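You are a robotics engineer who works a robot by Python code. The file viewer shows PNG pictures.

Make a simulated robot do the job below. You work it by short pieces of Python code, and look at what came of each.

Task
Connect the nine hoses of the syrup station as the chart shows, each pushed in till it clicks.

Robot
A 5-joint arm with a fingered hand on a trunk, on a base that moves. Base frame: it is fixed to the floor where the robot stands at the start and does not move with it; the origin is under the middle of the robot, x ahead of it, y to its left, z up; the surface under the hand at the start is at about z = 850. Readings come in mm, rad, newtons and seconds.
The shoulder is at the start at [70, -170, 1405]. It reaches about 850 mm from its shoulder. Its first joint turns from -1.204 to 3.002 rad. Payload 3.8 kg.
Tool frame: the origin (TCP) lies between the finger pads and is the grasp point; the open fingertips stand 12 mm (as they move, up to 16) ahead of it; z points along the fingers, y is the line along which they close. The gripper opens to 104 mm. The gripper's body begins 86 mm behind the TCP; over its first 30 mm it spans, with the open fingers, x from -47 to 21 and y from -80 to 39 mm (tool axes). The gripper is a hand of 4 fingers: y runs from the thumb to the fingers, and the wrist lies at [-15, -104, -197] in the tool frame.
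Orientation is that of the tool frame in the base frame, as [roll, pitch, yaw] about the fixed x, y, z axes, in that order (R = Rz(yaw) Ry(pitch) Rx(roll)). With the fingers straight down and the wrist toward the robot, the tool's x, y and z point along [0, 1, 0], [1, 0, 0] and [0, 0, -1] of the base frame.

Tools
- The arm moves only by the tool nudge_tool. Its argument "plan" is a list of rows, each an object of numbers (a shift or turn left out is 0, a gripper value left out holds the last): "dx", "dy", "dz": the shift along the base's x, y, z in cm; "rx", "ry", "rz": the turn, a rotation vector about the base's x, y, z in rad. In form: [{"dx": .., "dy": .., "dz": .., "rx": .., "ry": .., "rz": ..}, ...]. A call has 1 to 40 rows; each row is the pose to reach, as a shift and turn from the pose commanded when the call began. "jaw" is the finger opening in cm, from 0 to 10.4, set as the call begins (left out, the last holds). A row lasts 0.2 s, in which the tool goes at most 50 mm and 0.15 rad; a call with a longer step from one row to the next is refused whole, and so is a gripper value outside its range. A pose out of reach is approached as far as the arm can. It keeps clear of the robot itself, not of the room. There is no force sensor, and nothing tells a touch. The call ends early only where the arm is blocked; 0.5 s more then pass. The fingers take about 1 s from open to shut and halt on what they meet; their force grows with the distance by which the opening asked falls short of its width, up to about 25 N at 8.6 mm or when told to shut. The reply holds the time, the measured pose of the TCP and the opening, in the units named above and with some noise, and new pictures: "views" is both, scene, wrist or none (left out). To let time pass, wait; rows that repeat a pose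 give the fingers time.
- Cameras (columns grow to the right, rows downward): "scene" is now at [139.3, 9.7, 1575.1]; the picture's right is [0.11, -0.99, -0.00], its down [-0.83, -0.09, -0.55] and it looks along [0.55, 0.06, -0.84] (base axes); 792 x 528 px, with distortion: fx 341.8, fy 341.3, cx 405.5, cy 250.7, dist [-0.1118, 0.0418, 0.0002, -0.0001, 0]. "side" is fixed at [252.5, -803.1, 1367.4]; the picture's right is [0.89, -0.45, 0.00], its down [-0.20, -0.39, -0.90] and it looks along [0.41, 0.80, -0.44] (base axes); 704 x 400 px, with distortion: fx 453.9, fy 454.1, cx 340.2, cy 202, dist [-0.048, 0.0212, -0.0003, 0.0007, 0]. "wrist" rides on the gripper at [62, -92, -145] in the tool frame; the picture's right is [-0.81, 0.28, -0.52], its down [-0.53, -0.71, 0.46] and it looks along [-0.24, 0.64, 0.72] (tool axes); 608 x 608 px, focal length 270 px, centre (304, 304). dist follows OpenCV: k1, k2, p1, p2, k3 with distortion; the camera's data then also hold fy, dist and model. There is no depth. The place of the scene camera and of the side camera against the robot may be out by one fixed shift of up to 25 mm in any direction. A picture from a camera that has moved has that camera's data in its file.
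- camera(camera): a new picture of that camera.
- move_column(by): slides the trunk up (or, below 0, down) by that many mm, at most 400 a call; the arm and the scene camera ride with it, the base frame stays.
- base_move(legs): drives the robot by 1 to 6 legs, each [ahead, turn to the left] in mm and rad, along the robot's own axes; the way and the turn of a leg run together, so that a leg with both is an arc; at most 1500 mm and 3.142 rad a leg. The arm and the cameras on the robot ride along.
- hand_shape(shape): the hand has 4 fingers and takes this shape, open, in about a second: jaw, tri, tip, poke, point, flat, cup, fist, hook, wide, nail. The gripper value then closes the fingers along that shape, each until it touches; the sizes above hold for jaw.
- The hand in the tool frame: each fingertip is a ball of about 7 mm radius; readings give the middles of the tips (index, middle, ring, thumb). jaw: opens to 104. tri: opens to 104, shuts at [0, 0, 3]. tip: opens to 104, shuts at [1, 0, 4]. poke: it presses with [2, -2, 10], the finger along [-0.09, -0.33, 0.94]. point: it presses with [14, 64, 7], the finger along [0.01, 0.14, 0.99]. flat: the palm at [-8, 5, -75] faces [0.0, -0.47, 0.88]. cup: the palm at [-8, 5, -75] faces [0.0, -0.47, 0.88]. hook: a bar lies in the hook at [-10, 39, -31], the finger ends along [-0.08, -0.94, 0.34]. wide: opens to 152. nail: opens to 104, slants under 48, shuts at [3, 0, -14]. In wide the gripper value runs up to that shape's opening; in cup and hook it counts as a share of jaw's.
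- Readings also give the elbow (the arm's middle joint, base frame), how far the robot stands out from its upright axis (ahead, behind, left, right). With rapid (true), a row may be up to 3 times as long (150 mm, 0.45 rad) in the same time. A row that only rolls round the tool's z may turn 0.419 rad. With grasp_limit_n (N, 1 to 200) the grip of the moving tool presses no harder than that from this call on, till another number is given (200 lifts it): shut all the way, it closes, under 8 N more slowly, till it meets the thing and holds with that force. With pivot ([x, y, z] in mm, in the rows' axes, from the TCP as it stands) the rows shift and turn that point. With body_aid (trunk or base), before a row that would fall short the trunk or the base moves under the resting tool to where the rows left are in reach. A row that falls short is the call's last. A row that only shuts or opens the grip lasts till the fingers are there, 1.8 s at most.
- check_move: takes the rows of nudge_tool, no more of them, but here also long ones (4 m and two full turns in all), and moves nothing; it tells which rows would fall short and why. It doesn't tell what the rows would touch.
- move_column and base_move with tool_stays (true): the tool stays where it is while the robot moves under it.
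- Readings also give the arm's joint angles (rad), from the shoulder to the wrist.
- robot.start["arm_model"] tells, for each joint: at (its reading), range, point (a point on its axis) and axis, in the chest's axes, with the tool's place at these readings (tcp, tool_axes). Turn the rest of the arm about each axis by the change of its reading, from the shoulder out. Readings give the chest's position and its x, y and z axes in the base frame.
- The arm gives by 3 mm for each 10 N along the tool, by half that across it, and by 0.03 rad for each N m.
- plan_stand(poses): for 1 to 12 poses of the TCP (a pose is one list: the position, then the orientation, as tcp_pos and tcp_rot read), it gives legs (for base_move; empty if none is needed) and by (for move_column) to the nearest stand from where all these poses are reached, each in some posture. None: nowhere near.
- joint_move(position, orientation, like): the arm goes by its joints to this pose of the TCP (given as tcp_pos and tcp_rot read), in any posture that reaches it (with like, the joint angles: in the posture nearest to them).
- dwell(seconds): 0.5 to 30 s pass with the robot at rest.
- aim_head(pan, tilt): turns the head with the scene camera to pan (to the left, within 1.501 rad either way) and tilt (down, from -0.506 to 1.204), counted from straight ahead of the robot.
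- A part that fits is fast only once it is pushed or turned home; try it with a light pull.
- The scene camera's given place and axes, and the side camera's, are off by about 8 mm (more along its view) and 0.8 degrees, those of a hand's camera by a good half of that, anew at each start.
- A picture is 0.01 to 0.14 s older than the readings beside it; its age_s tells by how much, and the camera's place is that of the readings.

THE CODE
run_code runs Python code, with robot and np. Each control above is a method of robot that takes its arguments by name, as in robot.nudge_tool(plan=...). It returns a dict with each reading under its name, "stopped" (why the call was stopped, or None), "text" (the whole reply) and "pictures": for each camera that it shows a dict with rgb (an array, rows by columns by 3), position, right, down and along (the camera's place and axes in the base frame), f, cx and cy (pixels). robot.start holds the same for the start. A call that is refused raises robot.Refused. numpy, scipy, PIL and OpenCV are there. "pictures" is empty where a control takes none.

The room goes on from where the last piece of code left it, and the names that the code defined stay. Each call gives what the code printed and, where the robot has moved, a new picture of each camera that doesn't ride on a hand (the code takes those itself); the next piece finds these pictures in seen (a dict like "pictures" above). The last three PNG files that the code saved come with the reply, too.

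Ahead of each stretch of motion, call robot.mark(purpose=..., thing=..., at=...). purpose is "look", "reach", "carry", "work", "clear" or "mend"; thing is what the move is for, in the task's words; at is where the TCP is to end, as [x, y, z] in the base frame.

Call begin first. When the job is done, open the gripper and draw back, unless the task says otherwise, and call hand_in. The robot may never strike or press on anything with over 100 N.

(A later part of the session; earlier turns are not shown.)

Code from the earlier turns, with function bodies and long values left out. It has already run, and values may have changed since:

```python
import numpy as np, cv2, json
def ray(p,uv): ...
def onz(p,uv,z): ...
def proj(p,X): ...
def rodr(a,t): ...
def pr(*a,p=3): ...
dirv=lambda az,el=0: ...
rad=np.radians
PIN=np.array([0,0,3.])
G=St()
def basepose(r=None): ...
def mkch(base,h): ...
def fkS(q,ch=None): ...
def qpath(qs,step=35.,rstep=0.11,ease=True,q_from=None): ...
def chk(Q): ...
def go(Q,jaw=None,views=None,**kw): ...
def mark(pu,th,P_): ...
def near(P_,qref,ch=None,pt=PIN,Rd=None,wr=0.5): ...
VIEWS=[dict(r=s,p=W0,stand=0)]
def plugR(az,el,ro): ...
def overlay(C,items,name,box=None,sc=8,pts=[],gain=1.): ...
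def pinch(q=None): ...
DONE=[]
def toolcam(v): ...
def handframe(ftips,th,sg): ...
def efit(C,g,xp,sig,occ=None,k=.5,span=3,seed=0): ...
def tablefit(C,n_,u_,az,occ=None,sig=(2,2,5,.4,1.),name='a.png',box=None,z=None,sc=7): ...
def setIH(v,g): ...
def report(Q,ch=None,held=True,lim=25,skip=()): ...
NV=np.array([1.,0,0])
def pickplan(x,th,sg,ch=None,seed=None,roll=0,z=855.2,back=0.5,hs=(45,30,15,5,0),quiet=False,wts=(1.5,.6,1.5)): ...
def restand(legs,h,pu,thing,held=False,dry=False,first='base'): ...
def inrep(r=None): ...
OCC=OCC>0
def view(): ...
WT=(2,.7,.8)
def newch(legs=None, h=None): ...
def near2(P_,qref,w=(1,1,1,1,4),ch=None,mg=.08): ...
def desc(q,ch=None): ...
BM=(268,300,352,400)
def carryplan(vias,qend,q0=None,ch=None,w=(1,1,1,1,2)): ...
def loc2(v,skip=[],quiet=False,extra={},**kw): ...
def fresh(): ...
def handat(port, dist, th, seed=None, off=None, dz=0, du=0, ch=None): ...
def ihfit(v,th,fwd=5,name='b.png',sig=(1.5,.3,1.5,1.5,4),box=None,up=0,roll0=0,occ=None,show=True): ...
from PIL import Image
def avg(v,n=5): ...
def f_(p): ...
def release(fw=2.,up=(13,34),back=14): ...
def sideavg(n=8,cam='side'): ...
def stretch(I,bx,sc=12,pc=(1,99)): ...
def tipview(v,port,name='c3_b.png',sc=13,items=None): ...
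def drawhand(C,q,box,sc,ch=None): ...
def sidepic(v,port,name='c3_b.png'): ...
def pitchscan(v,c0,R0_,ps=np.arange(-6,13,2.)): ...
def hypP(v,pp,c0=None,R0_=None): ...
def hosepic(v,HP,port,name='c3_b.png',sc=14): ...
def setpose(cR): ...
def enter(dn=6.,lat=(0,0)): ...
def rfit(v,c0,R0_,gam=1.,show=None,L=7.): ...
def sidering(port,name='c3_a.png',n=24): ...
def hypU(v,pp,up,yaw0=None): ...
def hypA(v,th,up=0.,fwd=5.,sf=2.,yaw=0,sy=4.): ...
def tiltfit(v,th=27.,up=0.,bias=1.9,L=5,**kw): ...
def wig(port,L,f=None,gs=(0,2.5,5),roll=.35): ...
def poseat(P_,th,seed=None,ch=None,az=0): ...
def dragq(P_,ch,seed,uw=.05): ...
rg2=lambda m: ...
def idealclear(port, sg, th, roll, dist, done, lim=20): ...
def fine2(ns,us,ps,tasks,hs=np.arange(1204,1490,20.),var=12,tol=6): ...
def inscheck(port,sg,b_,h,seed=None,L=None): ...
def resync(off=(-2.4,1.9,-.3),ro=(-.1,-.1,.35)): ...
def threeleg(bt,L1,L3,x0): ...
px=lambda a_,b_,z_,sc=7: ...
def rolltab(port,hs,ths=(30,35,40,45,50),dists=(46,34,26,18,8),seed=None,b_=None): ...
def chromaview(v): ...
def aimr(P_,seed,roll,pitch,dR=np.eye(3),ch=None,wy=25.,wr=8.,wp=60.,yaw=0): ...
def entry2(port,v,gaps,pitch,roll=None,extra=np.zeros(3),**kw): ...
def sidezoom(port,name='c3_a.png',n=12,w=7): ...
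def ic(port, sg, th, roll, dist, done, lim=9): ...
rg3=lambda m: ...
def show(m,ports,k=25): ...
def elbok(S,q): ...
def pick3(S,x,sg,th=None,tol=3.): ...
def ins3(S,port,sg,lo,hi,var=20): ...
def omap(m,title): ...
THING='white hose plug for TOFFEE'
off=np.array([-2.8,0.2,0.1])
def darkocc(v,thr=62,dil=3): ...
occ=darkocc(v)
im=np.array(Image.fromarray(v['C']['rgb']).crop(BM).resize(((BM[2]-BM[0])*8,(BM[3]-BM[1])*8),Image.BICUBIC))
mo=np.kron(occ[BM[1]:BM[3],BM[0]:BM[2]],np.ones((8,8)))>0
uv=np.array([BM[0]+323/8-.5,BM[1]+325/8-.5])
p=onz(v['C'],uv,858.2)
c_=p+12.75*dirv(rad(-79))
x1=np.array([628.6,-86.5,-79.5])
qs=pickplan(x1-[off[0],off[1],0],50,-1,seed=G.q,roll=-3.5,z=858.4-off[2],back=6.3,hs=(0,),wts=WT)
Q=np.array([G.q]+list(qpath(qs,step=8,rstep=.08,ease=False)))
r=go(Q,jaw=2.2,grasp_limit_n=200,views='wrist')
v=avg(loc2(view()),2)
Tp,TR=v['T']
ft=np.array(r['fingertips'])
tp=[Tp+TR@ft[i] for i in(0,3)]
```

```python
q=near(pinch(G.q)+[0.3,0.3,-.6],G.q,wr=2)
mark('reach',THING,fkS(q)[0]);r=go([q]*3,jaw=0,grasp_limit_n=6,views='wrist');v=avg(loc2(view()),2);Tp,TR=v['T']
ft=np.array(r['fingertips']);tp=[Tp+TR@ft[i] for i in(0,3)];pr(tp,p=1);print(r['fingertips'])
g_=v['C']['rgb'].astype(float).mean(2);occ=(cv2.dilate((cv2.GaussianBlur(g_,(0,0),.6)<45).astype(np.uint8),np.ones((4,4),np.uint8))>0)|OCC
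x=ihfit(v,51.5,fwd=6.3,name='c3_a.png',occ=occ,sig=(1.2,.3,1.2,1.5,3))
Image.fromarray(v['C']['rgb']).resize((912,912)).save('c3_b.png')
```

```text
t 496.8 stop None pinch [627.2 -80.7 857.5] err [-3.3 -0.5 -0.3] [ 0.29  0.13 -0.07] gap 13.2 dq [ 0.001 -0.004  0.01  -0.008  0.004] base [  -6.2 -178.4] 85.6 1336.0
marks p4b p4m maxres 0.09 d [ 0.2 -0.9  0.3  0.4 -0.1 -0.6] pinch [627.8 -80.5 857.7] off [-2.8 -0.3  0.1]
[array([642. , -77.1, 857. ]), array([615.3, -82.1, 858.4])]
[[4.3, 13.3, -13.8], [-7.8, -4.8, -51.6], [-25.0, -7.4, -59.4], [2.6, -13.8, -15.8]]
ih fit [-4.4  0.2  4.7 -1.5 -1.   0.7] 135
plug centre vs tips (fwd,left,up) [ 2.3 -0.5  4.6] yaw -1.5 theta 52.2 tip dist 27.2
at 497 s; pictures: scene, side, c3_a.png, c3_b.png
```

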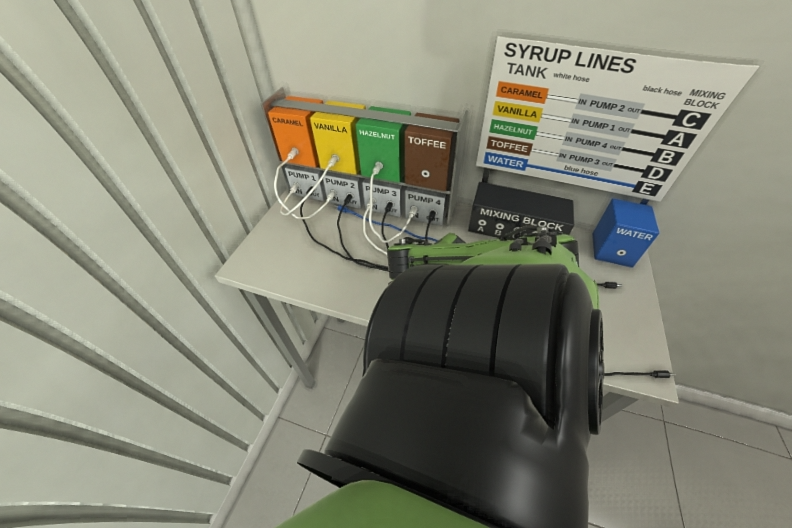

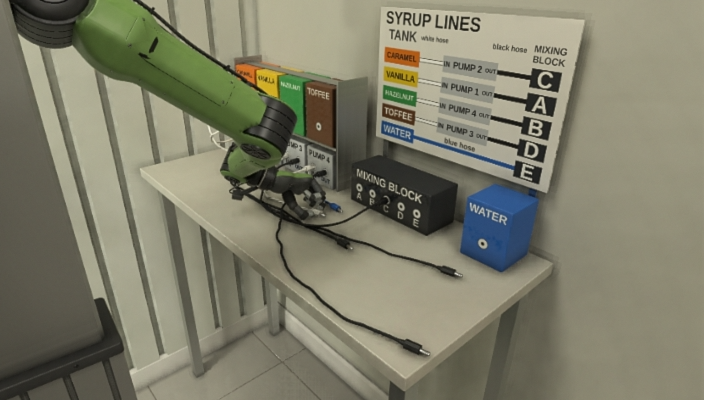

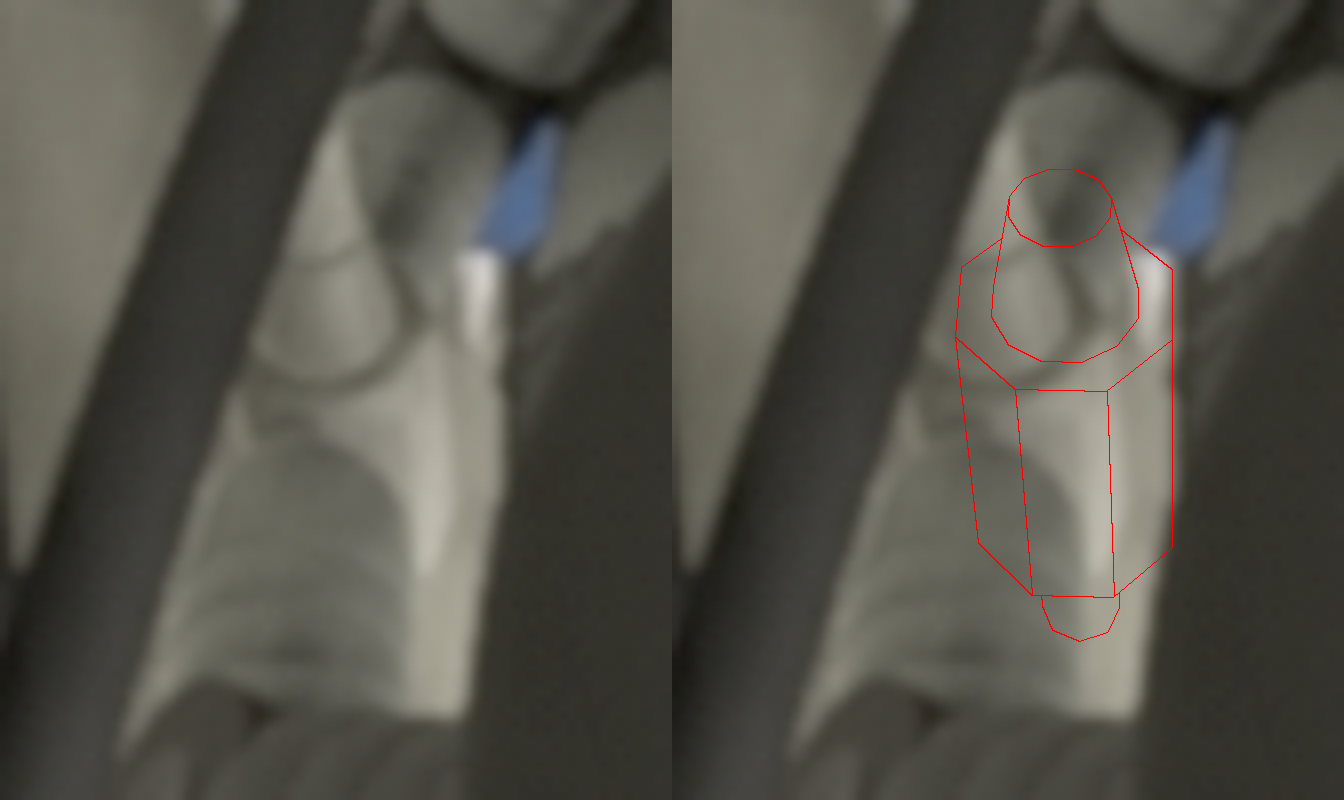

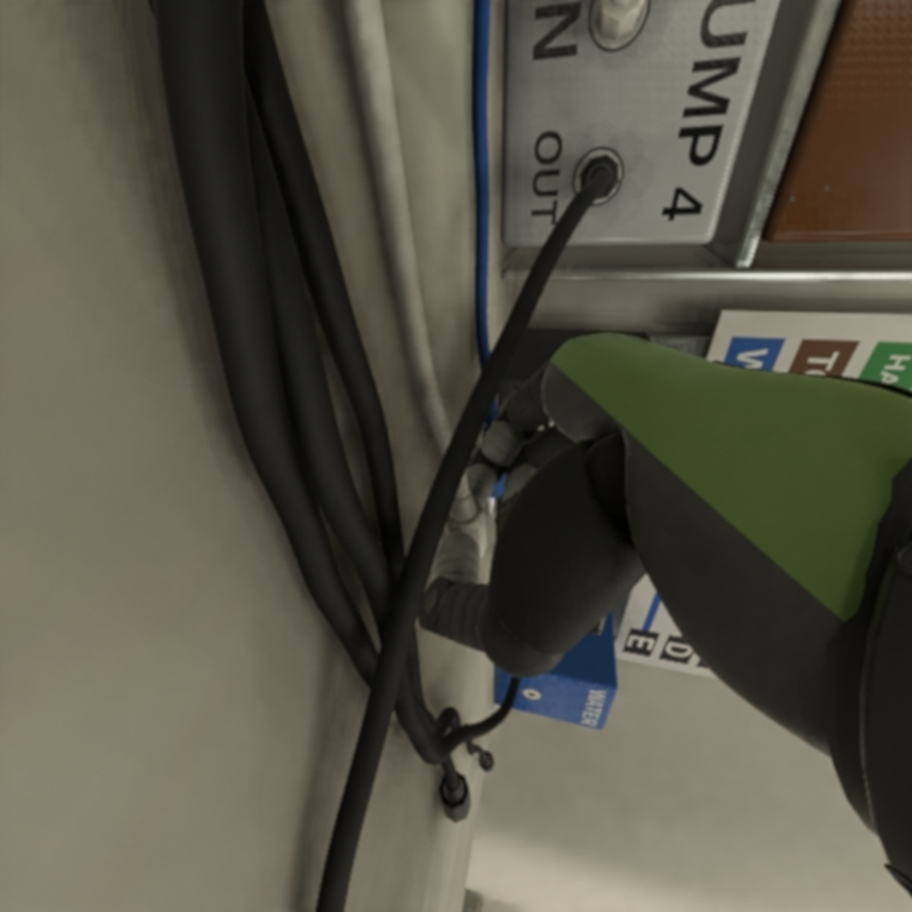

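```python
print(G.r['time_s'],G.r['finger_gap'],G.q)
uv=np.array([BM[0]+327/8-.5,BM[1]+320/8-.5]);o,d=ray(v['C'],uv);mid=(tp[0]+tp[1])/2;yl=(tp[0]-tp[1]);yl[2]=0;yl/=np.linalg.norm(yl)
for lat in (-.5,0,.5):
    s=((mid-o)@yl+lat)/(d@yl);p=o+d*s;a_=dirv(rad(-79.4));c_=p+12.75*a_;print(lat,'rear',p.round(1),'centre',c_.round(1),'fwd',round((c_-mid)@a_,1),'up',round(c_[2]-mid[2],1))
s=((mid-o)@yl-.3)/(d@yl);c_=o+d*s+12.75*a_;g=(c_,plugR(rad(-79.4),0,.6))
overlay(v['C'],[g],'c3_a.png',box=BM,sc=8,gain=1.6);setIH(v,g);inrep()
```

```text
496.8 13.2 [-0.44  0.91  1.45 -1.64  1.11]
-0.5 rear [626.7 -71.8 857.9] centre [629.  -84.3 857.9] fwd 4.7 up 0.1
0 rear [627.3 -72.3 857.7] centre [629.7 -84.9 857.7] fwd 5.4 up -0.0
0.5 rear [627.9 -72.9 857.5] centre [630.3 -85.5 857.5] fwd 6.1 up -0.2
plug centre vs tips (fwd,left,up) [ 5.  -0.3  0. ] yaw -0.0 theta 51.2 tip dist 27.2
at 497 s; pictures: c3_a.png
```

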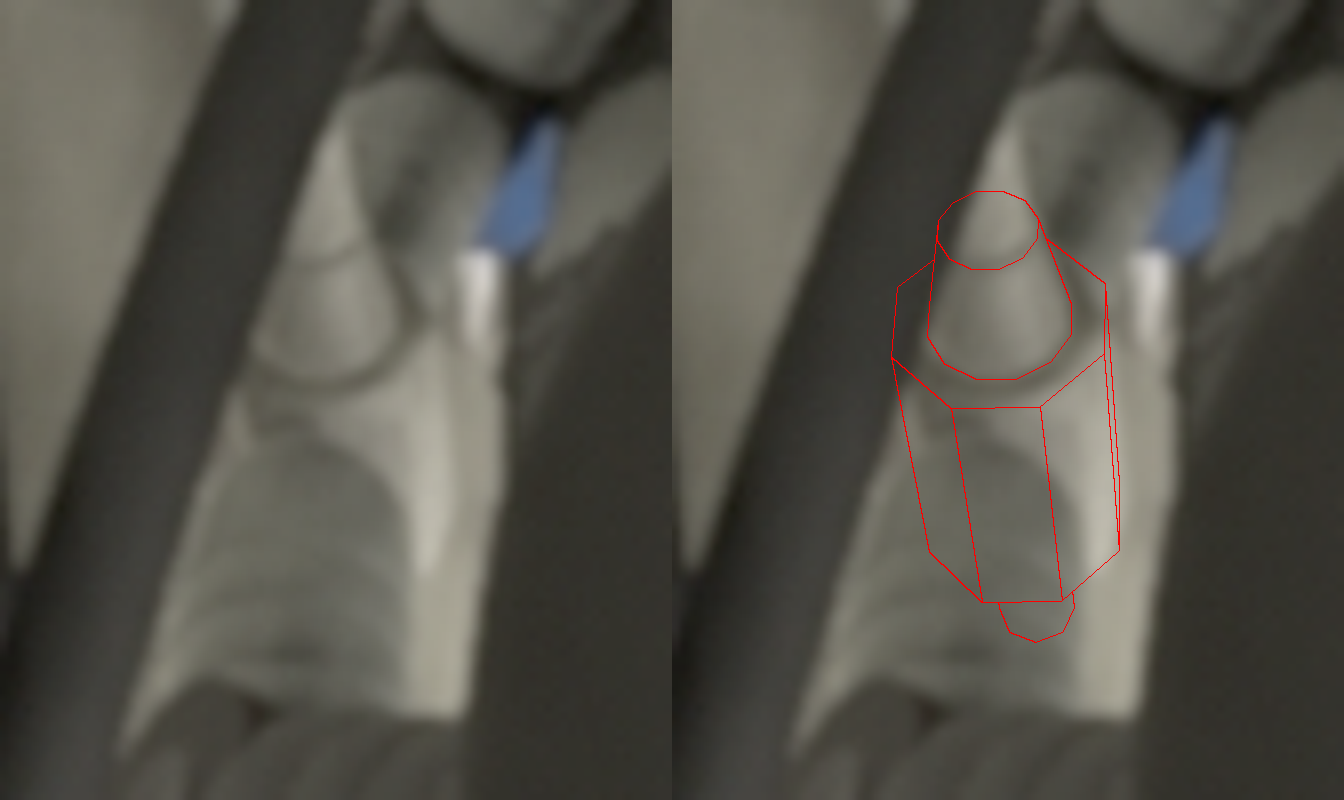

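```python
OFFp=np.array([-3.,0.,-.3]);sT=np.array([-.6,1.3,1.2,.1,.6])
rolltab('tof',(1455,1460,1465,1470,1475),ths=(15,20,25,30,37,50),dists=(52,46,34,20,8),seed=sT)
hI=1465;chI=mkch(basepose()[0],hI)
qE=handat('tof',52,33,sT,ch=chI);print(desc(qE,chI))
qL1=near(pinch(G.q)+[1,5,13],G.q,wr=1);qL2=near2([640,-45,886],G.q,w=(1,1,1,1,2));print(desc(qL1));print(desc(qL2));print(desc(qL2,chI))
vs=carryplan([[655,0,1014],[672,40,1015]],qE,q0=qL2,ch=chI)
Q2=qpath(vs+[qE],step=28,rstep=.11,q_from=qL2);report(Q2,chI,held=True,lim=30);print(len(Q2))
for q in Q2[::2]: print(desc(q,chI))
```

```text
1455  | th15:  -1  -4 -11 -25! -24! | th20:   6   3  -3 -10 -21 | th25:  12   8   3  -3  -8 | th30:  15!  11   6   2  -2 | th37:  16  13  10   7   4 | th50:  18  18  17  15  14
1460  | th15:  -4  -7 -14 -25! -25! | th20:   2  -0  -5 -12 -24! | th25:   7   5   0  -5 -10 | th30:  10   8   4   0  -3 | th37:  12  11   8   6   3 | th50:  18  17  16  15  13
1465  | th15:  -6  -9 -18 -25! -25! | th20:  -0  -2  -7 -15 -24! | th25:   4   2  -2  -6 -12 | th30:   7   6   3  -1  -5 | th37:  10   9   7   4   2 | th50:  17  17  16  14  13
1470  | th15:  -9 -12 -23 -25! -25! | th20:  -2  -4  -9 -18 -24! | th25:   2   0  -3  -8 -14 | th30:   5   4   1  -2  -6 | th37:   9   8   6   3   1 | th50:  17  16  15  14  12
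1475  | th15: -11 -14 -25! -25! -25! | th20:  -4  -6 -11 -24 -24! | th25:   0  -1  -5 -10 -17 | th30:   4   3  -0  -4  -8 | th37:   8   7   5   3  -0 | th50:  17  16  15  13  12
q [-0.89  1.42  1.31 -0.16  0.97] pinch [ 700.   53. 1016.] az -4 el -17 roll 8 cam [ 571.  -31. 1111.] wrist [ 614.  -23. 1192.] elbow [ 501. -170. 1409.]
q [-0.44  0.93  1.48 -1.68  1.11] pinch [632. -75. 871.] az -79 el 1 roll -3 cam [502.  47. 899.] wrist [496.  33. 990.] elbow [ 434. -203. 1139.]
q [-0.4   0.95  1.51 -1.67  1.11] pinch [640. -45. 886.] az -77 el -1 roll -5 cam [506.  71. 919.] wrist [ 499.   51. 1008.] elbow [ 440. -193. 1144.]
q [-0.4   0.95  1.51 -1.67  1.11] pinch [ 640.  -45. 1015.] az -77 el -1 roll -5 cam [ 506.   71. 1048.] wrist [ 499.   51. 1137.] elbow [ 440. -193. 1273.]
q [-0.68  1.15  1.63 -1.17  1.05] pinch [ 655.    0. 1014.] az -43 el -5 roll 1 cam [ 484.   24. 1066.] wrist [ 500.    7. 1155.] elbow [ 472. -210. 1339.]
q [-0.85  1.34  1.55 -0.69  1.01] pinch [ 672.   40. 1014.] az -19 el -9 roll 7 cam [ 514.   -5. 1088.] wrist [ 544.   -7. 1174.] elbow [ 495. -185. 1392.]
clear rack/ntip:18@15 rack/rpip:26@15 rack/rdip:28@15 | margin 0.26
16
q [-0.42  0.96  1.52 -1.64  1.11] pinch [ 642.  -43. 1015.] az -75 el -1 roll -5 cam [ 504.   69. 1049.] wrist [ 498.   48. 1138.] elbow [ 442. -195. 1277.]
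q [-0.51  1.02  1.57 -1.51  1.09] pinch [ 649.  -31. 1016.] az -65 el -2 roll -3 cam [ 495.   55. 1054.] wrist [ 495.   33. 1143.] elbow [ 451. -205. 1295.]
q [-0.6   1.08  1.62 -1.34  1.07] pinch [ 653.  -15. 1015.] az -53 el -3 roll -1 cam [ 487.   38. 1060.] wrist [ 495.   18. 1149.] elbow [ 462. -210. 1318.]
q [-0.69  1.16  1.63 -1.15  1.05] pinch [ 656.    2. 1013.] az -42 el -5 roll 1 cam [ 485.   22. 1067.] wrist [ 501.    6. 1156.] elbow [ 473. -210. 1341.]
q [-0.78  1.25  1.61 -0.94  1.03] pinch [ 665.   19. 1015.] az -31 el -6 roll 4 cam [ 496.    7. 1076.] wrist [ 519.   -3. 1164.] elbow [ 485. -200. 1368.]
q [-0.84  1.34  1.55 -0.71  1.01] pinch [ 673.   39. 1015.] az -20 el -8 roll 7 cam [ 513.   -4. 1087.] wrist [ 543.   -7. 1174.] elbow [ 494. -186. 1391.]
q [-0.88  1.39  1.46 -0.44  0.99] pinch [ 679.   53. 1012.] az -11 el -13 roll 8 cam [ 536.  -15. 1098.] wrist [ 573.  -11. 1182.] elbow [ 499. -176. 1403.]
q [-0.89  1.41  1.34 -0.21  0.97] pinch [ 696.   54. 1015.] az -5 el -16 roll 8 cam [ 565.  -27. 1108.] wrist [ 606.  -20. 1190.] elbow [ 501. -170. 1409.]
at 497 s; pictures: none, as the robot has not moved
```

```python
Q=np.array([G.q]+list(qpath([qL1,qL2],step=14)));print(chk(Q),len(Q))
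mark('carry',THING,fkS(Q[-1])[0]);r=go(Q,jaw=0,grasp_limit_n=15,views='wrist');v=avg(loc2(view()),1);print(r['fingertips'])
overlay(v['C'],[(v['T'][0]+v['T'][1]@G.c,v['T'][1]@G.Rp)],'c3_a.png',box=BM,sc=6,gain=1.6)
if r['finger_gap']>8:
    restand(None,hI,'carry',THING,held=True);newch(h=hI)
    v=avg(fresh(),1);overlay(v['C'],[(v['T'][0]+v['T'][1]@G.c,v['T'][1]@G.Rp)],'c3_b.png',box=BM,sc=6,gain=1.6);print(G.r['fingertips'])
    Image.fromarray(v['C']['rgb']).resize((912,912)).save('c3_c.png')
```

```text
every row is in reach 7
t 498.6 stop None pinch [635.9 -44.9 886. ] err [-4.2  0.1  0.1] [-0.    0.24 -0.1 ] gap 11.4 dq [ 0.002 -0.005  0.008 -0.01  -0.002] base [  -6.2 -178.4] 85.6 1336.0
marks tof p4a p4b p4m maxres 0.08 d [ 0.6 -0.9 -0.4  0.3  0.7 -0.8] pinch [637.7 -45.7 886.1] off [-2.4 -0.7  0.2]
[[3.0, 13.3, -12.7], [-8.5, -1.5, -59.2], [-25.3, -3.9, -65.2], [2.6, -13.8, -15.8]]
restand clear {'table': (26, 'tip2'), '4out': (31, 'ipip')} end [  -6.25 -178.36] 85.6
t 500.9 stop None pinch [ 637.   -46.  1014.7] err [ -3.1  -1.  128.8] [ 0.3   0.17 -0.09] gap 6.6 dq [-0.002 -0.005  0.008 -0.007  0.007] base [  -6.2 -178.4] 85.6 1336.0
stand [  -6.2 -178.4] 85.6 1465.7 raw [  -5.7 -179.9 1465.7]
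marks tof B D E p4a p4b p4m lB lC maxres 0.15 d [-0.2 -0.7  0.2 -1.3  0.1 -1.8] pinch [ 637.8  -46.5 1014.1] off [-2.3 -1.5 -1.5]
[[4.3, 8.7, -13.5], [-8.5, -1.5, -59.2], [-25.3, -3.9, -65.2], [1.8, -13.0, -14.8]]
at 501 s; pictures: scene, side, c3_a.png, c3_b.png, c3_c.png
```

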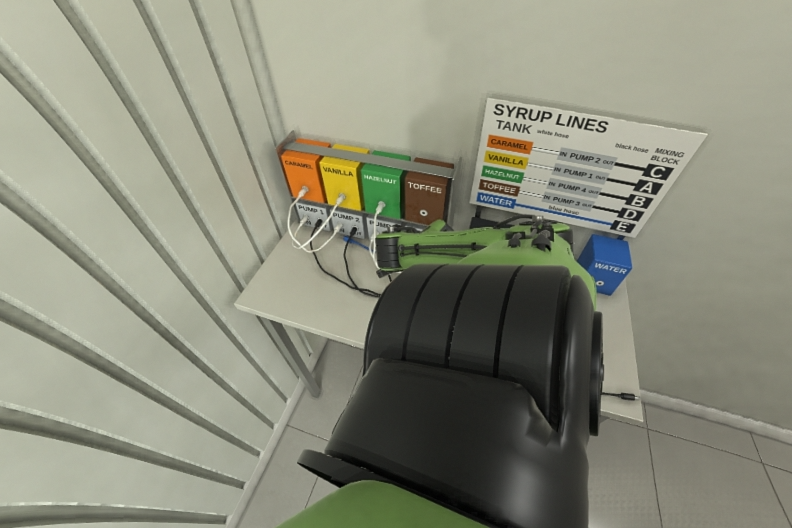

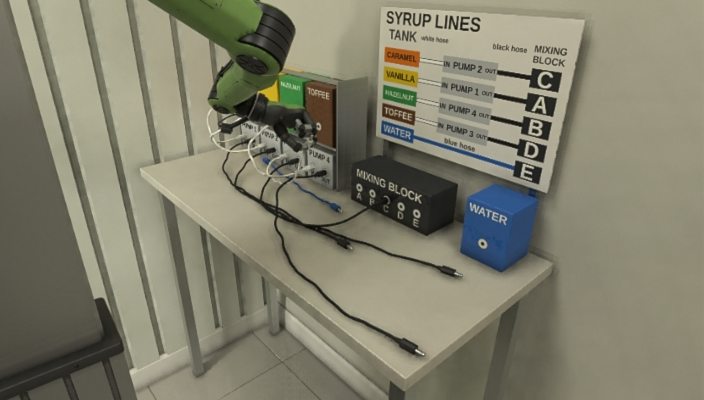

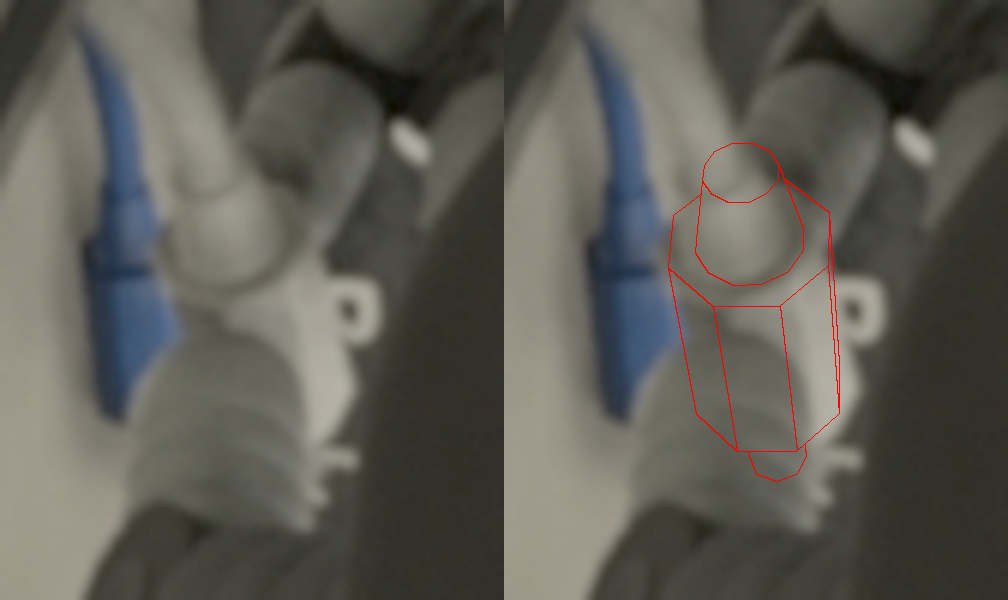

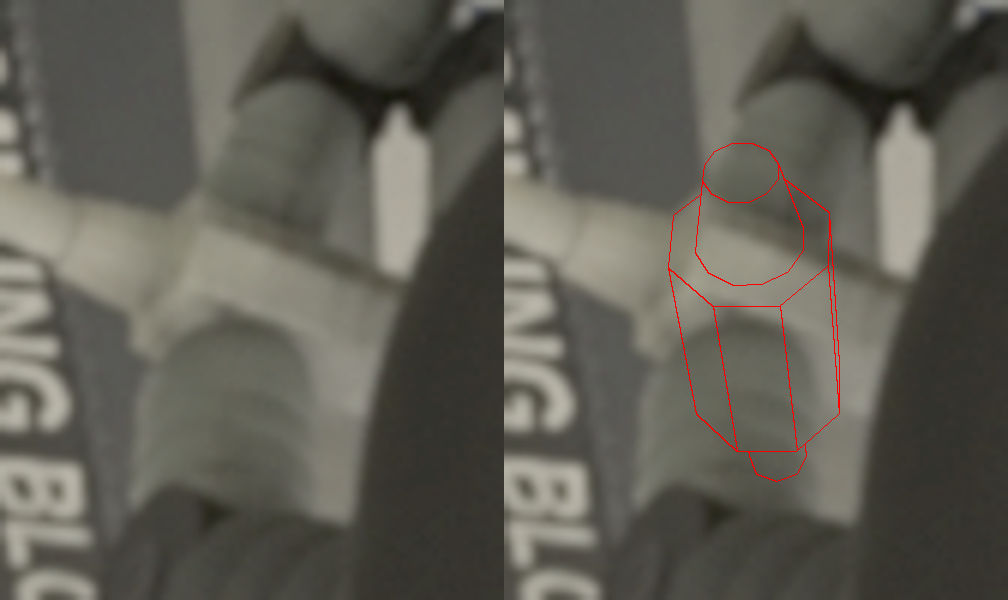

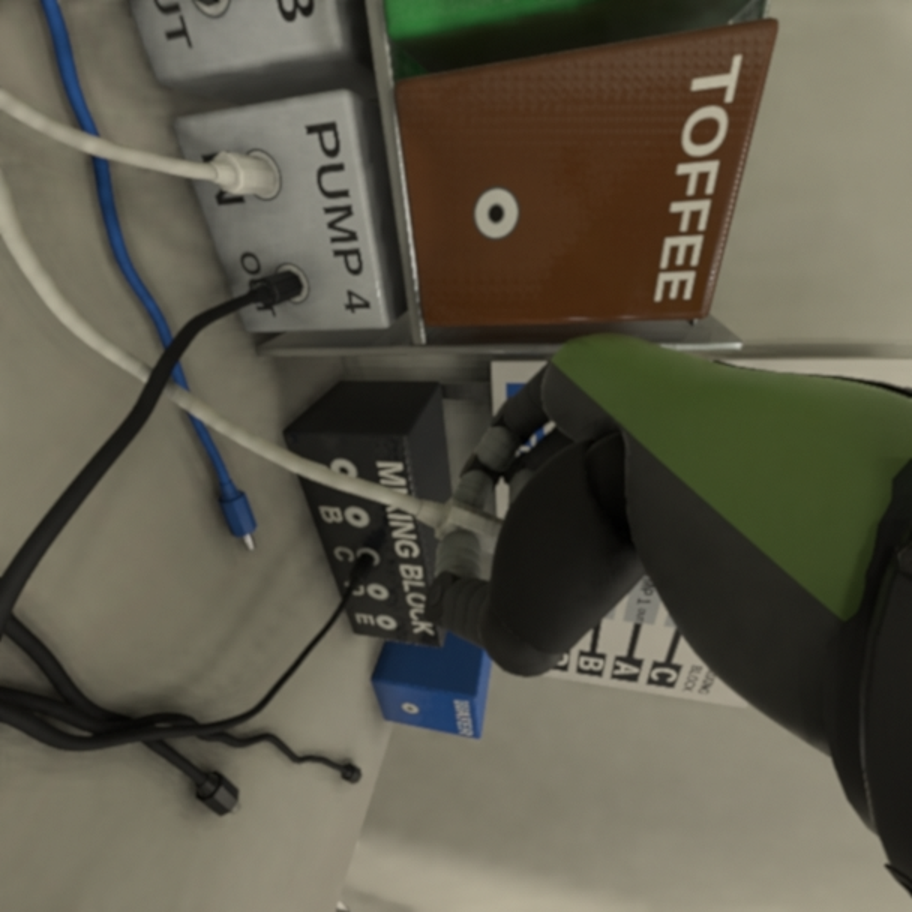

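```python
C=toolcam(v);ft=np.array(G.r['fingertips']);m_,F=handframe(ft,0,-1);print(m_,F)
# ray of cone end, rear-face centre
for th_ in (5,-5,-15,-25):
    m_,F=handframe(ft,rad(th_),-1);print(th_,(proj(C,[m_-7.75*F[:,0],m_-17.75*F[:,0],m_+10*F[:,0]])-BM[:2]+.5)*6)
Image.fromarray(stretch(v['avg'],(255,305,345,385),12,(1,99.5))).save('c3_a.png')
```

```text
[  3.05  -2.15 -14.15] [[-0.99  0.11  0.  ]
 [ 0.11  0.99  0.06]
 [ 0.01  0.06 -1.  ]]
5 [[183.35 271.51]
 [ 98.64 224.52]
 [323.73 349.38]]
-5 [[175.9  277.07]
 [ 82.45 238.13]
 [334.1  343.  ]]
-15 [[170.7  283.48]
 [ 71.8  253.51]
 [341.98 335.39]]
-25 [[167.89 290.52]
 [ 66.83 270.09]
 [347.05 326.74]]
at 501 s; pictures: c3_a.png
```

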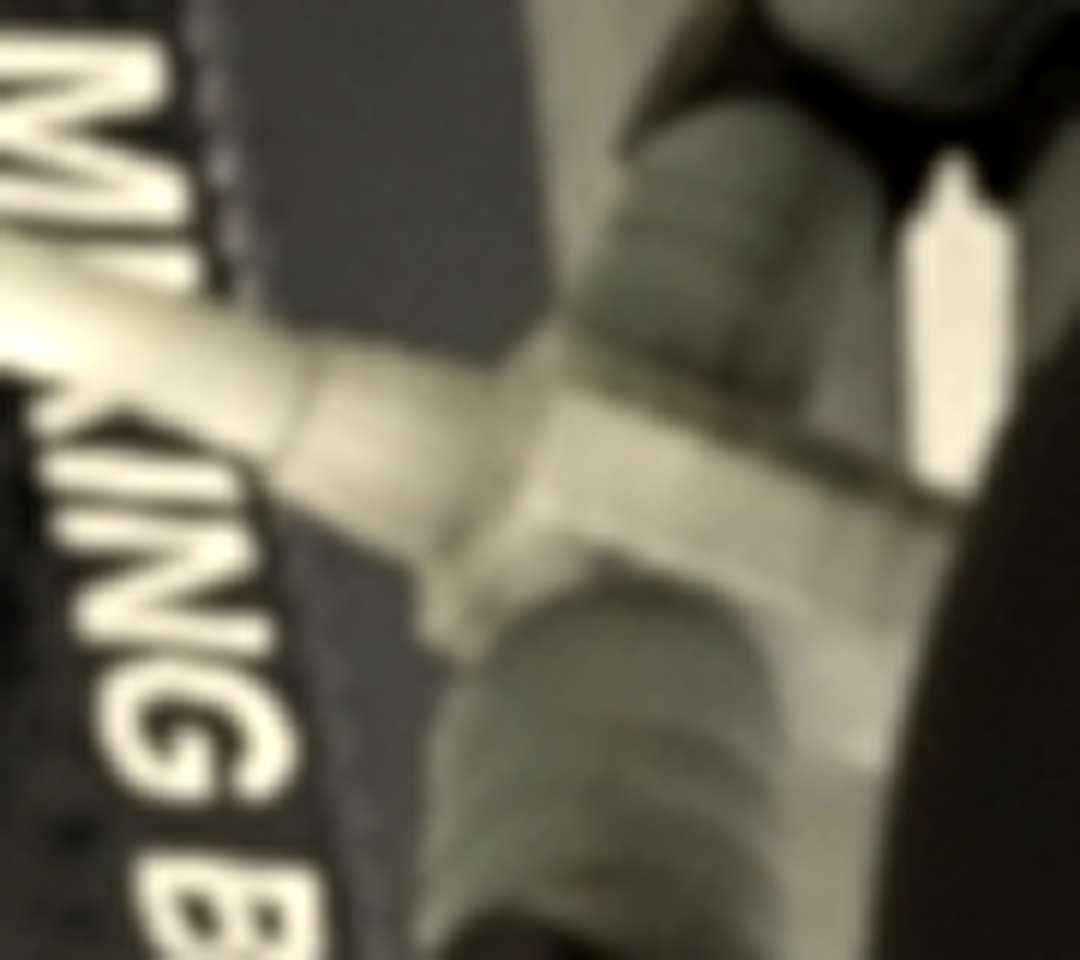

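```python
def ihfit2(v,th,fwd=5,name='c3_a.png',sig=(1.5,.6,2,3,6),box=(255,305,345,385),up=0,occ=None):
    C=toolcam(v);ft=np.array(v['r']['fingertips']);m_,F=handframe(ft,rad(th),G.sg)
    def g(x):
        R=F@plugR(rad(x[3]),rad(x[4]),0);return m_+R@np.array([fwd+x[0],x[1],up+x[2]]),R@rodr(NV,x[5])
    x,sc_=efit(C,g,np.zeros(6),list(sig)+[1],OCC if occ is None else occ,k=1.,span=3);c_,R=g(x);pr('fit',x,round(sc_),p=1)
    overlay(C,[(c_,R)],name,box=box,sc=7,gain=1.6);return (c_,R)
cR=ihfit2(v,-10);sv0=(G.c.copy(),G.Rp.copy());setpose(cR);inrep();print(desc(G.q))
```

```text
fit [-2.2 -0.2  0.8 -2.4  0.9  0.2] 166
plug centre vs tips (fwd,left,up) [ 2.8 -0.3  0.8] yaw -2.4 theta -10.7 tip dist 21.9
q [-0.4   0.95  1.51 -1.67  1.11] pinch [ 640.  -45. 1016.] az -75 el 60 roll -5 cam [ 506.   71. 1048.] wrist [ 499.   51. 1138.] elbow [ 440. -193. 1274.]
at 501 s; pictures: c3_a.png
```

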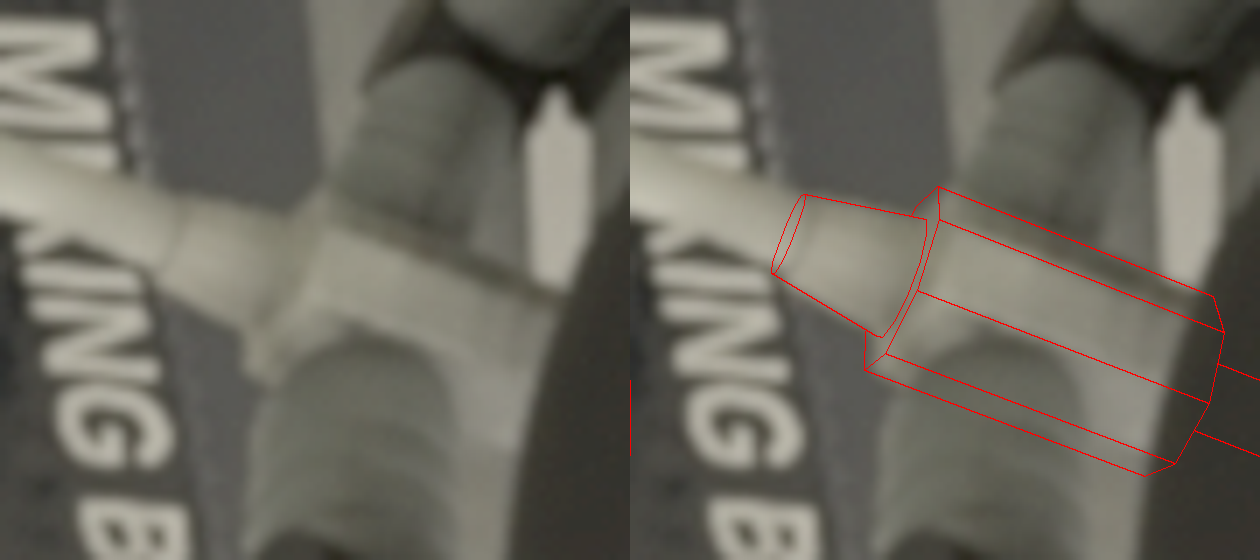

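```python
s=''
for r_ in G.log[-150:]:
    ft_=np.array(r_['fingertips']);d_=np.linalg.norm(ft_[0]-ft_[3])
    if r_['finger_gap']<17: s+='%.0f:%.1f/%.1f  '%(r_['time_s'],r_['finger_gap'],d_)
    else: s+='| '
print(s)
Cs_=sideavg(6);Image.fromarray(stretch(Cs_['avg'],(205,100,345,230),7,(0,100))).save('c3_a.png')
```

```text
167:0.3/11.8  | | 172:10.6/25.4  173:10.6/25.7  174:10.0/24.5  176:9.6/24.9  178:8.2/25.1  180:8.5/25.3  181:9.1/24.5  182:8.1/24.2  | | | | | 197:9.9/25.4  200:8.7/24.2  | | | 209:7.9/25.8  | 211:11.9/26.5  217:10.6/25.1  220:10.5/24.2  222:11.0/23.9  223:9.3/24.1  | 225:10.6/25.3  227:8.1/24.8  228:2.9/9.7  | | 231:10.5/26.1  233:9.9/27.6  234:8.2/24.6  | | | 244:9.0/25.0  245:16.8/31.0  246:16.5/32.0  247:11.2/26.6  248:10.8/25.8  254:10.1/25.8  255:10.2/25.6  256:10.5/25.5  258:11.1/26.3  258:9.2/26.7  | | | 273:12.7/27.9  279:11.8/28.2  281:11.9/28.5  282:11.4/26.2  284:12.3/26.1  284:10.4/26.5  | | | 301:10.3/25.0  305:9.6/26.1  307:9.7/25.2  308:8.7/26.3  313:9.4/25.8  314:9.5/24.7  316:8.8/24.9  316:7.6/26.0  | | | | 326:9.5/27.4  331:9.4/25.3  332:9.4/25.3  334:9.7/25.3  335:9.1/25.3  339:9.1/25.3  340:9.0/24.7  341:8.7/23.9  342:7.4/25.5  | | | 350:12.6/28.6  355:11.0/26.1  356:11.0/26.1  358:11.0/25.3  359:10.1/24.7  368:10.5/26.0  370:11.1/26.1  | | 376:11.7/26.0  378:10.5/25.8  380:10.4/26.2  382:10.4/26.2  394:10.4/26.4  395:10.0/25.9  | 399:12.2/26.5  400:11.2/25.2  401:11.2/25.7  402:11.3/24.3  403:11.2/24.3  404:11.2/24.3  404:10.4/25.2  405:10.1/23.8  | 409:2.8/17.4  410:2.0/16.5  411:0.2/17.1  | 414:2.9/18.8  416:2.9/18.8  418:4.1/19.7  419:3.3/19.3  | | 431:12.0/27.8  432:9.7/25.5  | 435:12.3/28.0  439:10.1/25.3  443:10.0/26.0  448:10.4/26.2  449:10.0/26.0  451:10.3/26.2  452:10.4/24.8  454:8.7/24.2  | | | 464:13.4/25.4  466:12.1/26.0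  471:10.4/26.9  472:10.3/27.1  474:10.3/27.1  475:10.5/25.5  476:10.3/25.5  477:8.3/25.4  | | | 494:11.0/26.3  | 497:13.2/27.2  499:11.4/27.3
at 501 s; pictures: c3_a.png
```

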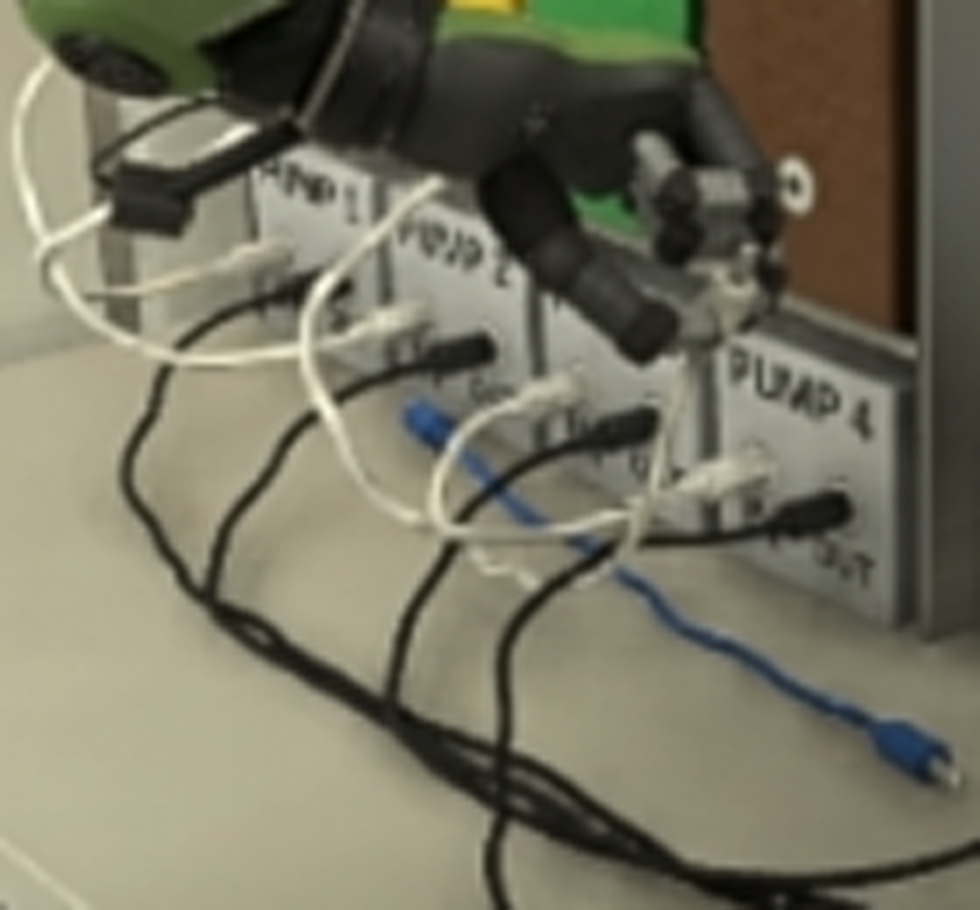

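```python
L=[]
for i in range(5):
    r_=robot.camera(camera='wrist');print({k:r_[k] for k in r_ if k in('time_s','finger_gap','fingertips')});L.append(r_['pictures']['wrist']['rgb'].astype(float))
A_=np.mean(L,0);Image.fromarray(np.hstack([stretch(v['avg'],(255,295,345,395),7,(1,99.5)),stretch(A_,(255,295,345,395),7,(1,99.5))])).save('c3_a.png')
```

```text
{}
{}
{}
{}
{}
at 501 s; pictures: c3_a.png
```

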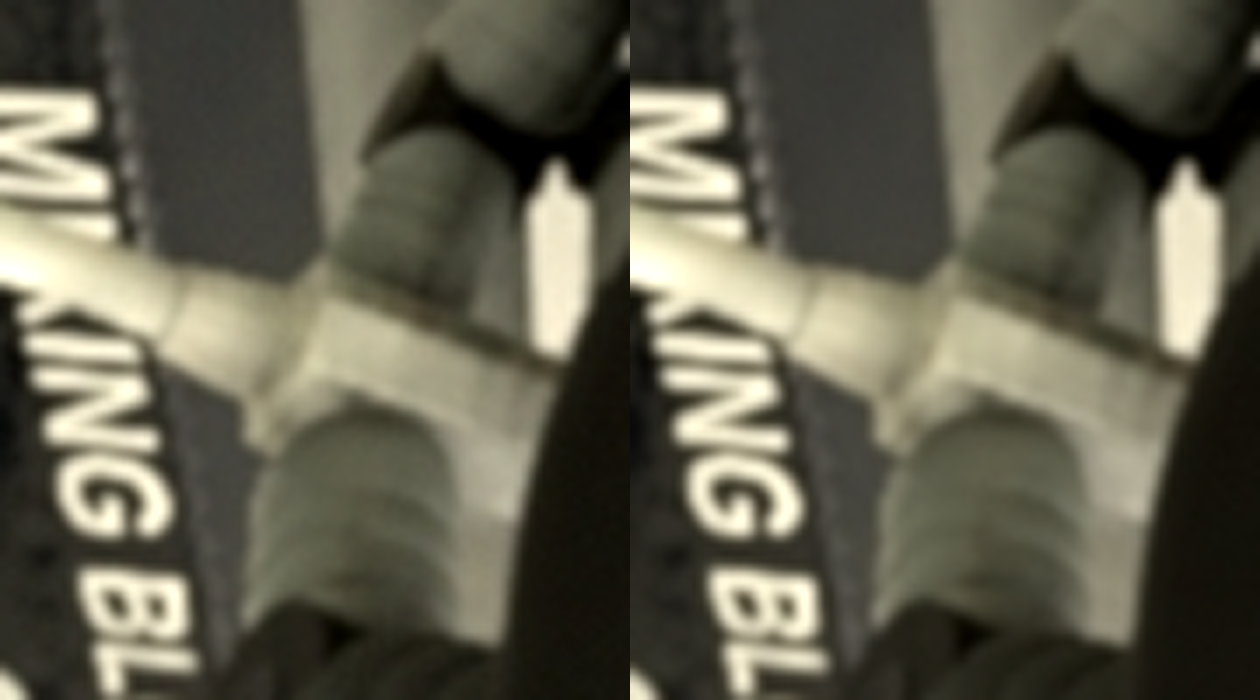

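```python
def tri2(C1,uv1,C2,uv2):
    o1,d1=ray(C1,uv1);o2,d2=ray(C2,uv2);d1=d1/np.linalg.norm(d1);d2=d2/np.linalg.norm(d2);t=np.linalg.lstsq(np.c_[d1,-d2],o2-o1,rcond=None)[0];a_,b_=o1+t[0]*d1,o2+t[1]*d2;return (a_+b_)/2,np.linalg.norm(a_-b_)
def tricurve(C1,P1,C2,P2):
    P2=np.array(P2,float);s=np.r_[0,np.cumsum(np.linalg.norm(np.diff(P2,axis=0),axis=1))];ss=np.linspace(0,s[-1],300);D=np.c_[np.interp(ss,s,P2[:,0]),np.interp(ss,s,P2[:,1])];out=[]
    for uv in P1:
        L=[tri2(C1,uv,C2,d_) for d_ in D];i=np.argmin([l[1] for l in L]);out.append(np.r_[L[i][0],L[i][1]])
    return np.array(out)
sW=np.array([(700,350),(680,400),(660,470),(642,520),(625,560),(595,580),(540,580),(480,560),(440,520),(436,480),(460,430),(510,403)])/7+[205,100]-.5
wW=np.array([(420,510),(350,485),(280,457),(220,424),(175,395),(110,350),(60,305),(20,250)])/1.5-.5
print(tricurve(v['C'],wW,Cs_,sW).round(1))
sK=np.array([(780,520),(720,535),(650,540),(600,550),(540,600),(505,650),(503,740),(495,830)])/7+[205,100]-.5
wK=np.array([(250,298),(200,320),(175,350),(160,385),(120,440),(60,510),(10,580)])/1.5-.5
print(tricurve(v['C'],wK,Cs_,sK).round(1))
Tp,TR=v['T'];print(Tp+TR@G.c,TR@G.ax,Tp+TR@(G.c-22.75*G.ax))
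```

```text
[[634.  -37.3 998.4   0.2]
 [632.  -26.  973.    0.1]
 [631.7 -14.7 947.7   0.2]
 [632.7  -2.1 926.4   0.1]
 [634.2   8.7 910.8   0.2]
 [586.3  40.5 957.3   0. ]
 [588.2  49.1 948.4   0. ]
 [626.   58.4 889.9   0.1]]
[[706.6  28.  897.8   0.1]
 [665.2  27.7 904.    0.2]
 [643.6  22.3 909.2   0.1]
 [627.9  15.2 913.8   0.1]
 [607.5   5.2 912.8   0. ]
 [585.2  -5.  909.6   0. ]
 [568.4 -15.5 905.8   0.2]]
[ 636.98  -47.5  1016.64] [ 0.12 -0.48  0.87] [634.25 -36.51 996.91]
at 501 s; pictures: none, as the robot has not moved
```

```python
sel=[(i,w['r']['time_s'],w['r']['finger_gap']) for i,w in enumerate(VIEWS) if 430<=w['r']['time_s']<=455];print(sel)
ims=[]
for i,t_,g_ in sel[:8]:
    w=VIEWS[i];im=np.array(Image.fromarray(w['C']['rgb']).crop((170,190,370,410)).resize((400,440),Image.BICUBIC));p_,R=fkS(w['q'],w['ch']);cv2.putText(im,'%.0f %s'%(t_,(p_+R@PIN).round()),(5,20),0,.6,(255,0,0),2);ims.append(im)
while len(ims)<8: ims.append(ims[0]*0)
Image.fromarray(np.vstack([np.hstack(ims[:4]),np.hstack(ims[4:8])])).save('c3_a.png')
```

```text
[(172, 430.1, 23.0), (173, 431.2, 12.0), (174, 434.1, 23.2), (175, 435.1, 12.3), (176, 440.4, 10.1), (177, 443.0, 10.0), (178, 443.0, 10.0), (179, 447.9, 10.4), (180, 447.9, 10.4), (181, 449.2, 10.0), (182, 450.9, 10.3), (183, 452.5, 10.4), (184, 453.6, 8.7)]
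at 501 s; pictures: c3_a.png
```

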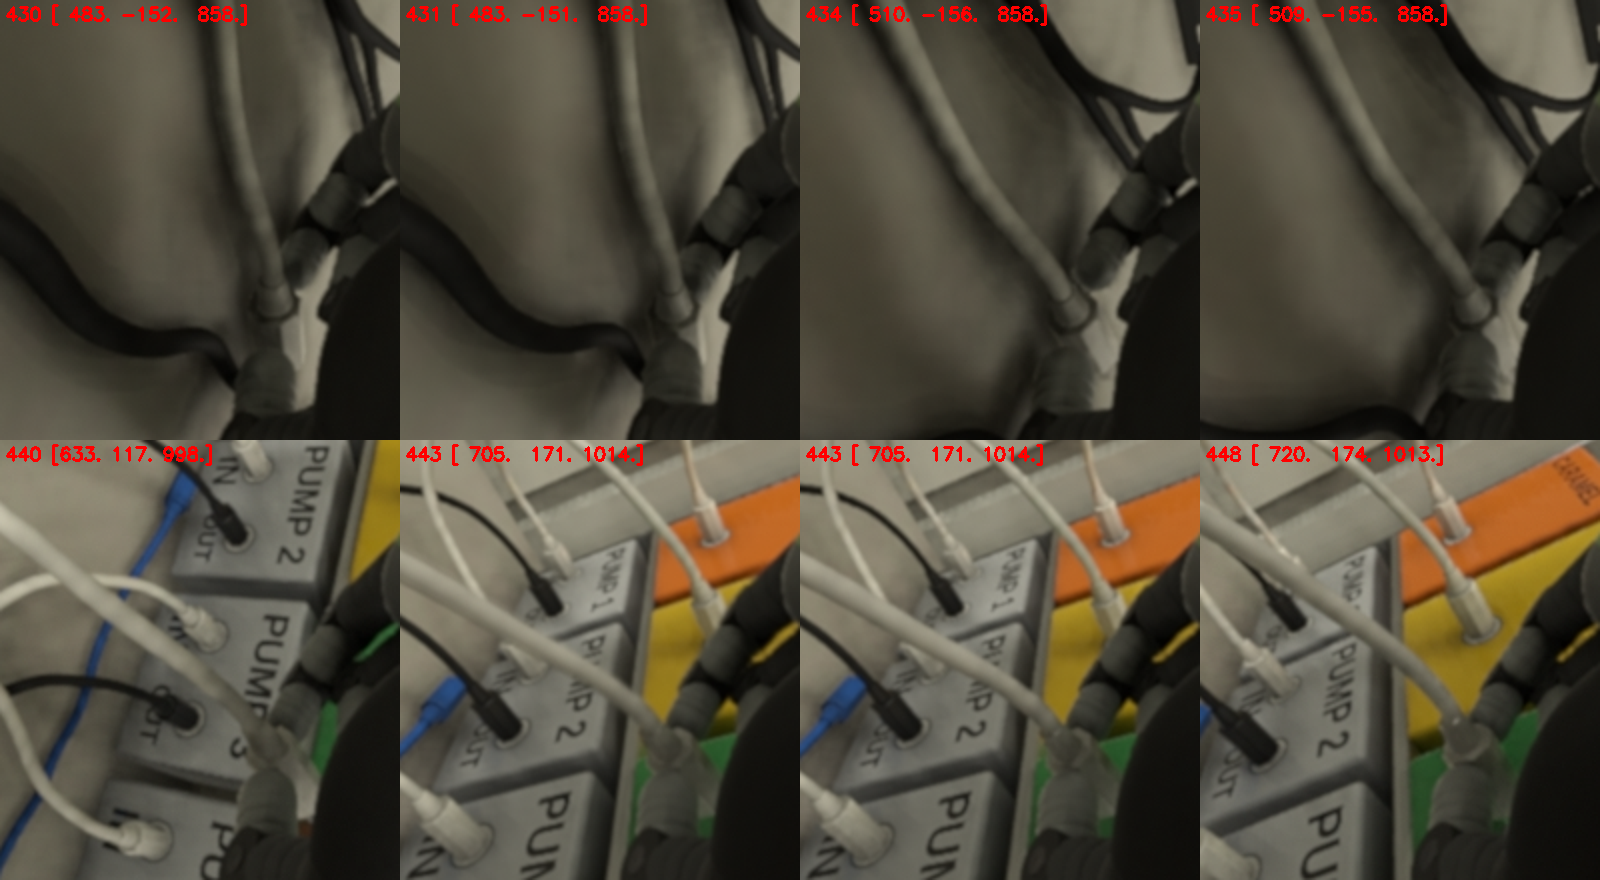

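```python
h_=basepose()[1]
rolltab('tof',(h_,),ths=(30,40,50,60,70,80,90),dists=(70,50,30,20),seed=sT)
q=sT
for th_ in (50,60,70,80):
    q=handat('tof',55,th_,q);print(th_,desc(q))
for th_,d_ in ((25,26),(30,23),(35,21),(40,20),(45,18)):
    for ro in (0,-10,10): print(th_,d_,ro,idealclear('tof',-1,th_,ro,d_,DONE,lim=8))
```

```text
1465.7  | th30:  12   6   1  -1 | th40:  14  11   8   6 | th50:  19  17  15  14 | th60:  28  27  25  24 | th70:  42  40  39  38 | th80:  60  58  55  54 | th90:  76  73  70  69
50 q [-0.76  1.29  1.43 -0.49  0.51] pinch [ 697.   53. 1016.] az 35 el 53 roll 17 cam [ 553.  -31. 1085.] wrist [ 570.   -8. 1172.] elbow [ 490. -190. 1377.]
60 q [-0.64  1.19  1.45 -0.64  0.15] pinch [ 697.   53. 1016.] az 57 el 52 roll 26 cam [ 550.  -33. 1077.] wrist [ 551.    6. 1160.] elbow [ 478. -198. 1346.]
70 q [-0.53  1.09  1.45 -0.78 -0.27] pinch [ 697.   53. 1016.] az 77 el 43 roll 40 cam [ 551.  -34. 1077.] wrist [ 537.   22. 1149.] elbow [ 464. -199. 1315.]
80 q [-0.44  1.01  1.43 -0.89 -0.71] pinch [ 697.   53. 1016.] az 90 el 26 roll 58 cam [ 557.  -35. 1089.] wrist [ 527.   36. 1139.] elbow [ 451. -194. 1291.]
25 26 0 [(-3, 'rack', 'rpip')]
25 26 -10 [(-3, 'rack', 'rpip')]
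25 26 10 [(-3, 'rack', 'rpip')]
30 23 0 [(-3, 'rack', 'rpip')]
30 23 -10 [(-3, 'rack', 'rpip')]
30 23 10 [(-3, 'rack', 'rpip')]
35 21 0 [(-1, 'rack', 'rpip')]
35 21 -10 [(-1, 'rack', 'rpip')]
35 21 10 [(-1, 'rack', 'rpip')]
40 20 0 [(1, 'rack', 'rpip')]
40 20 -10 [(1, 'rack', 'rpip')]
40 20 10 [(1, 'rack', 'rpip')]
45 18 0 [(3, 'rack', 'rpip')]
45 18 -10 [(3, 'rack', 'rpip')]
45 18 10 [(3, 'rack', 'rpip')]
at 501 s; pictures: none, as the robot has not moved
```

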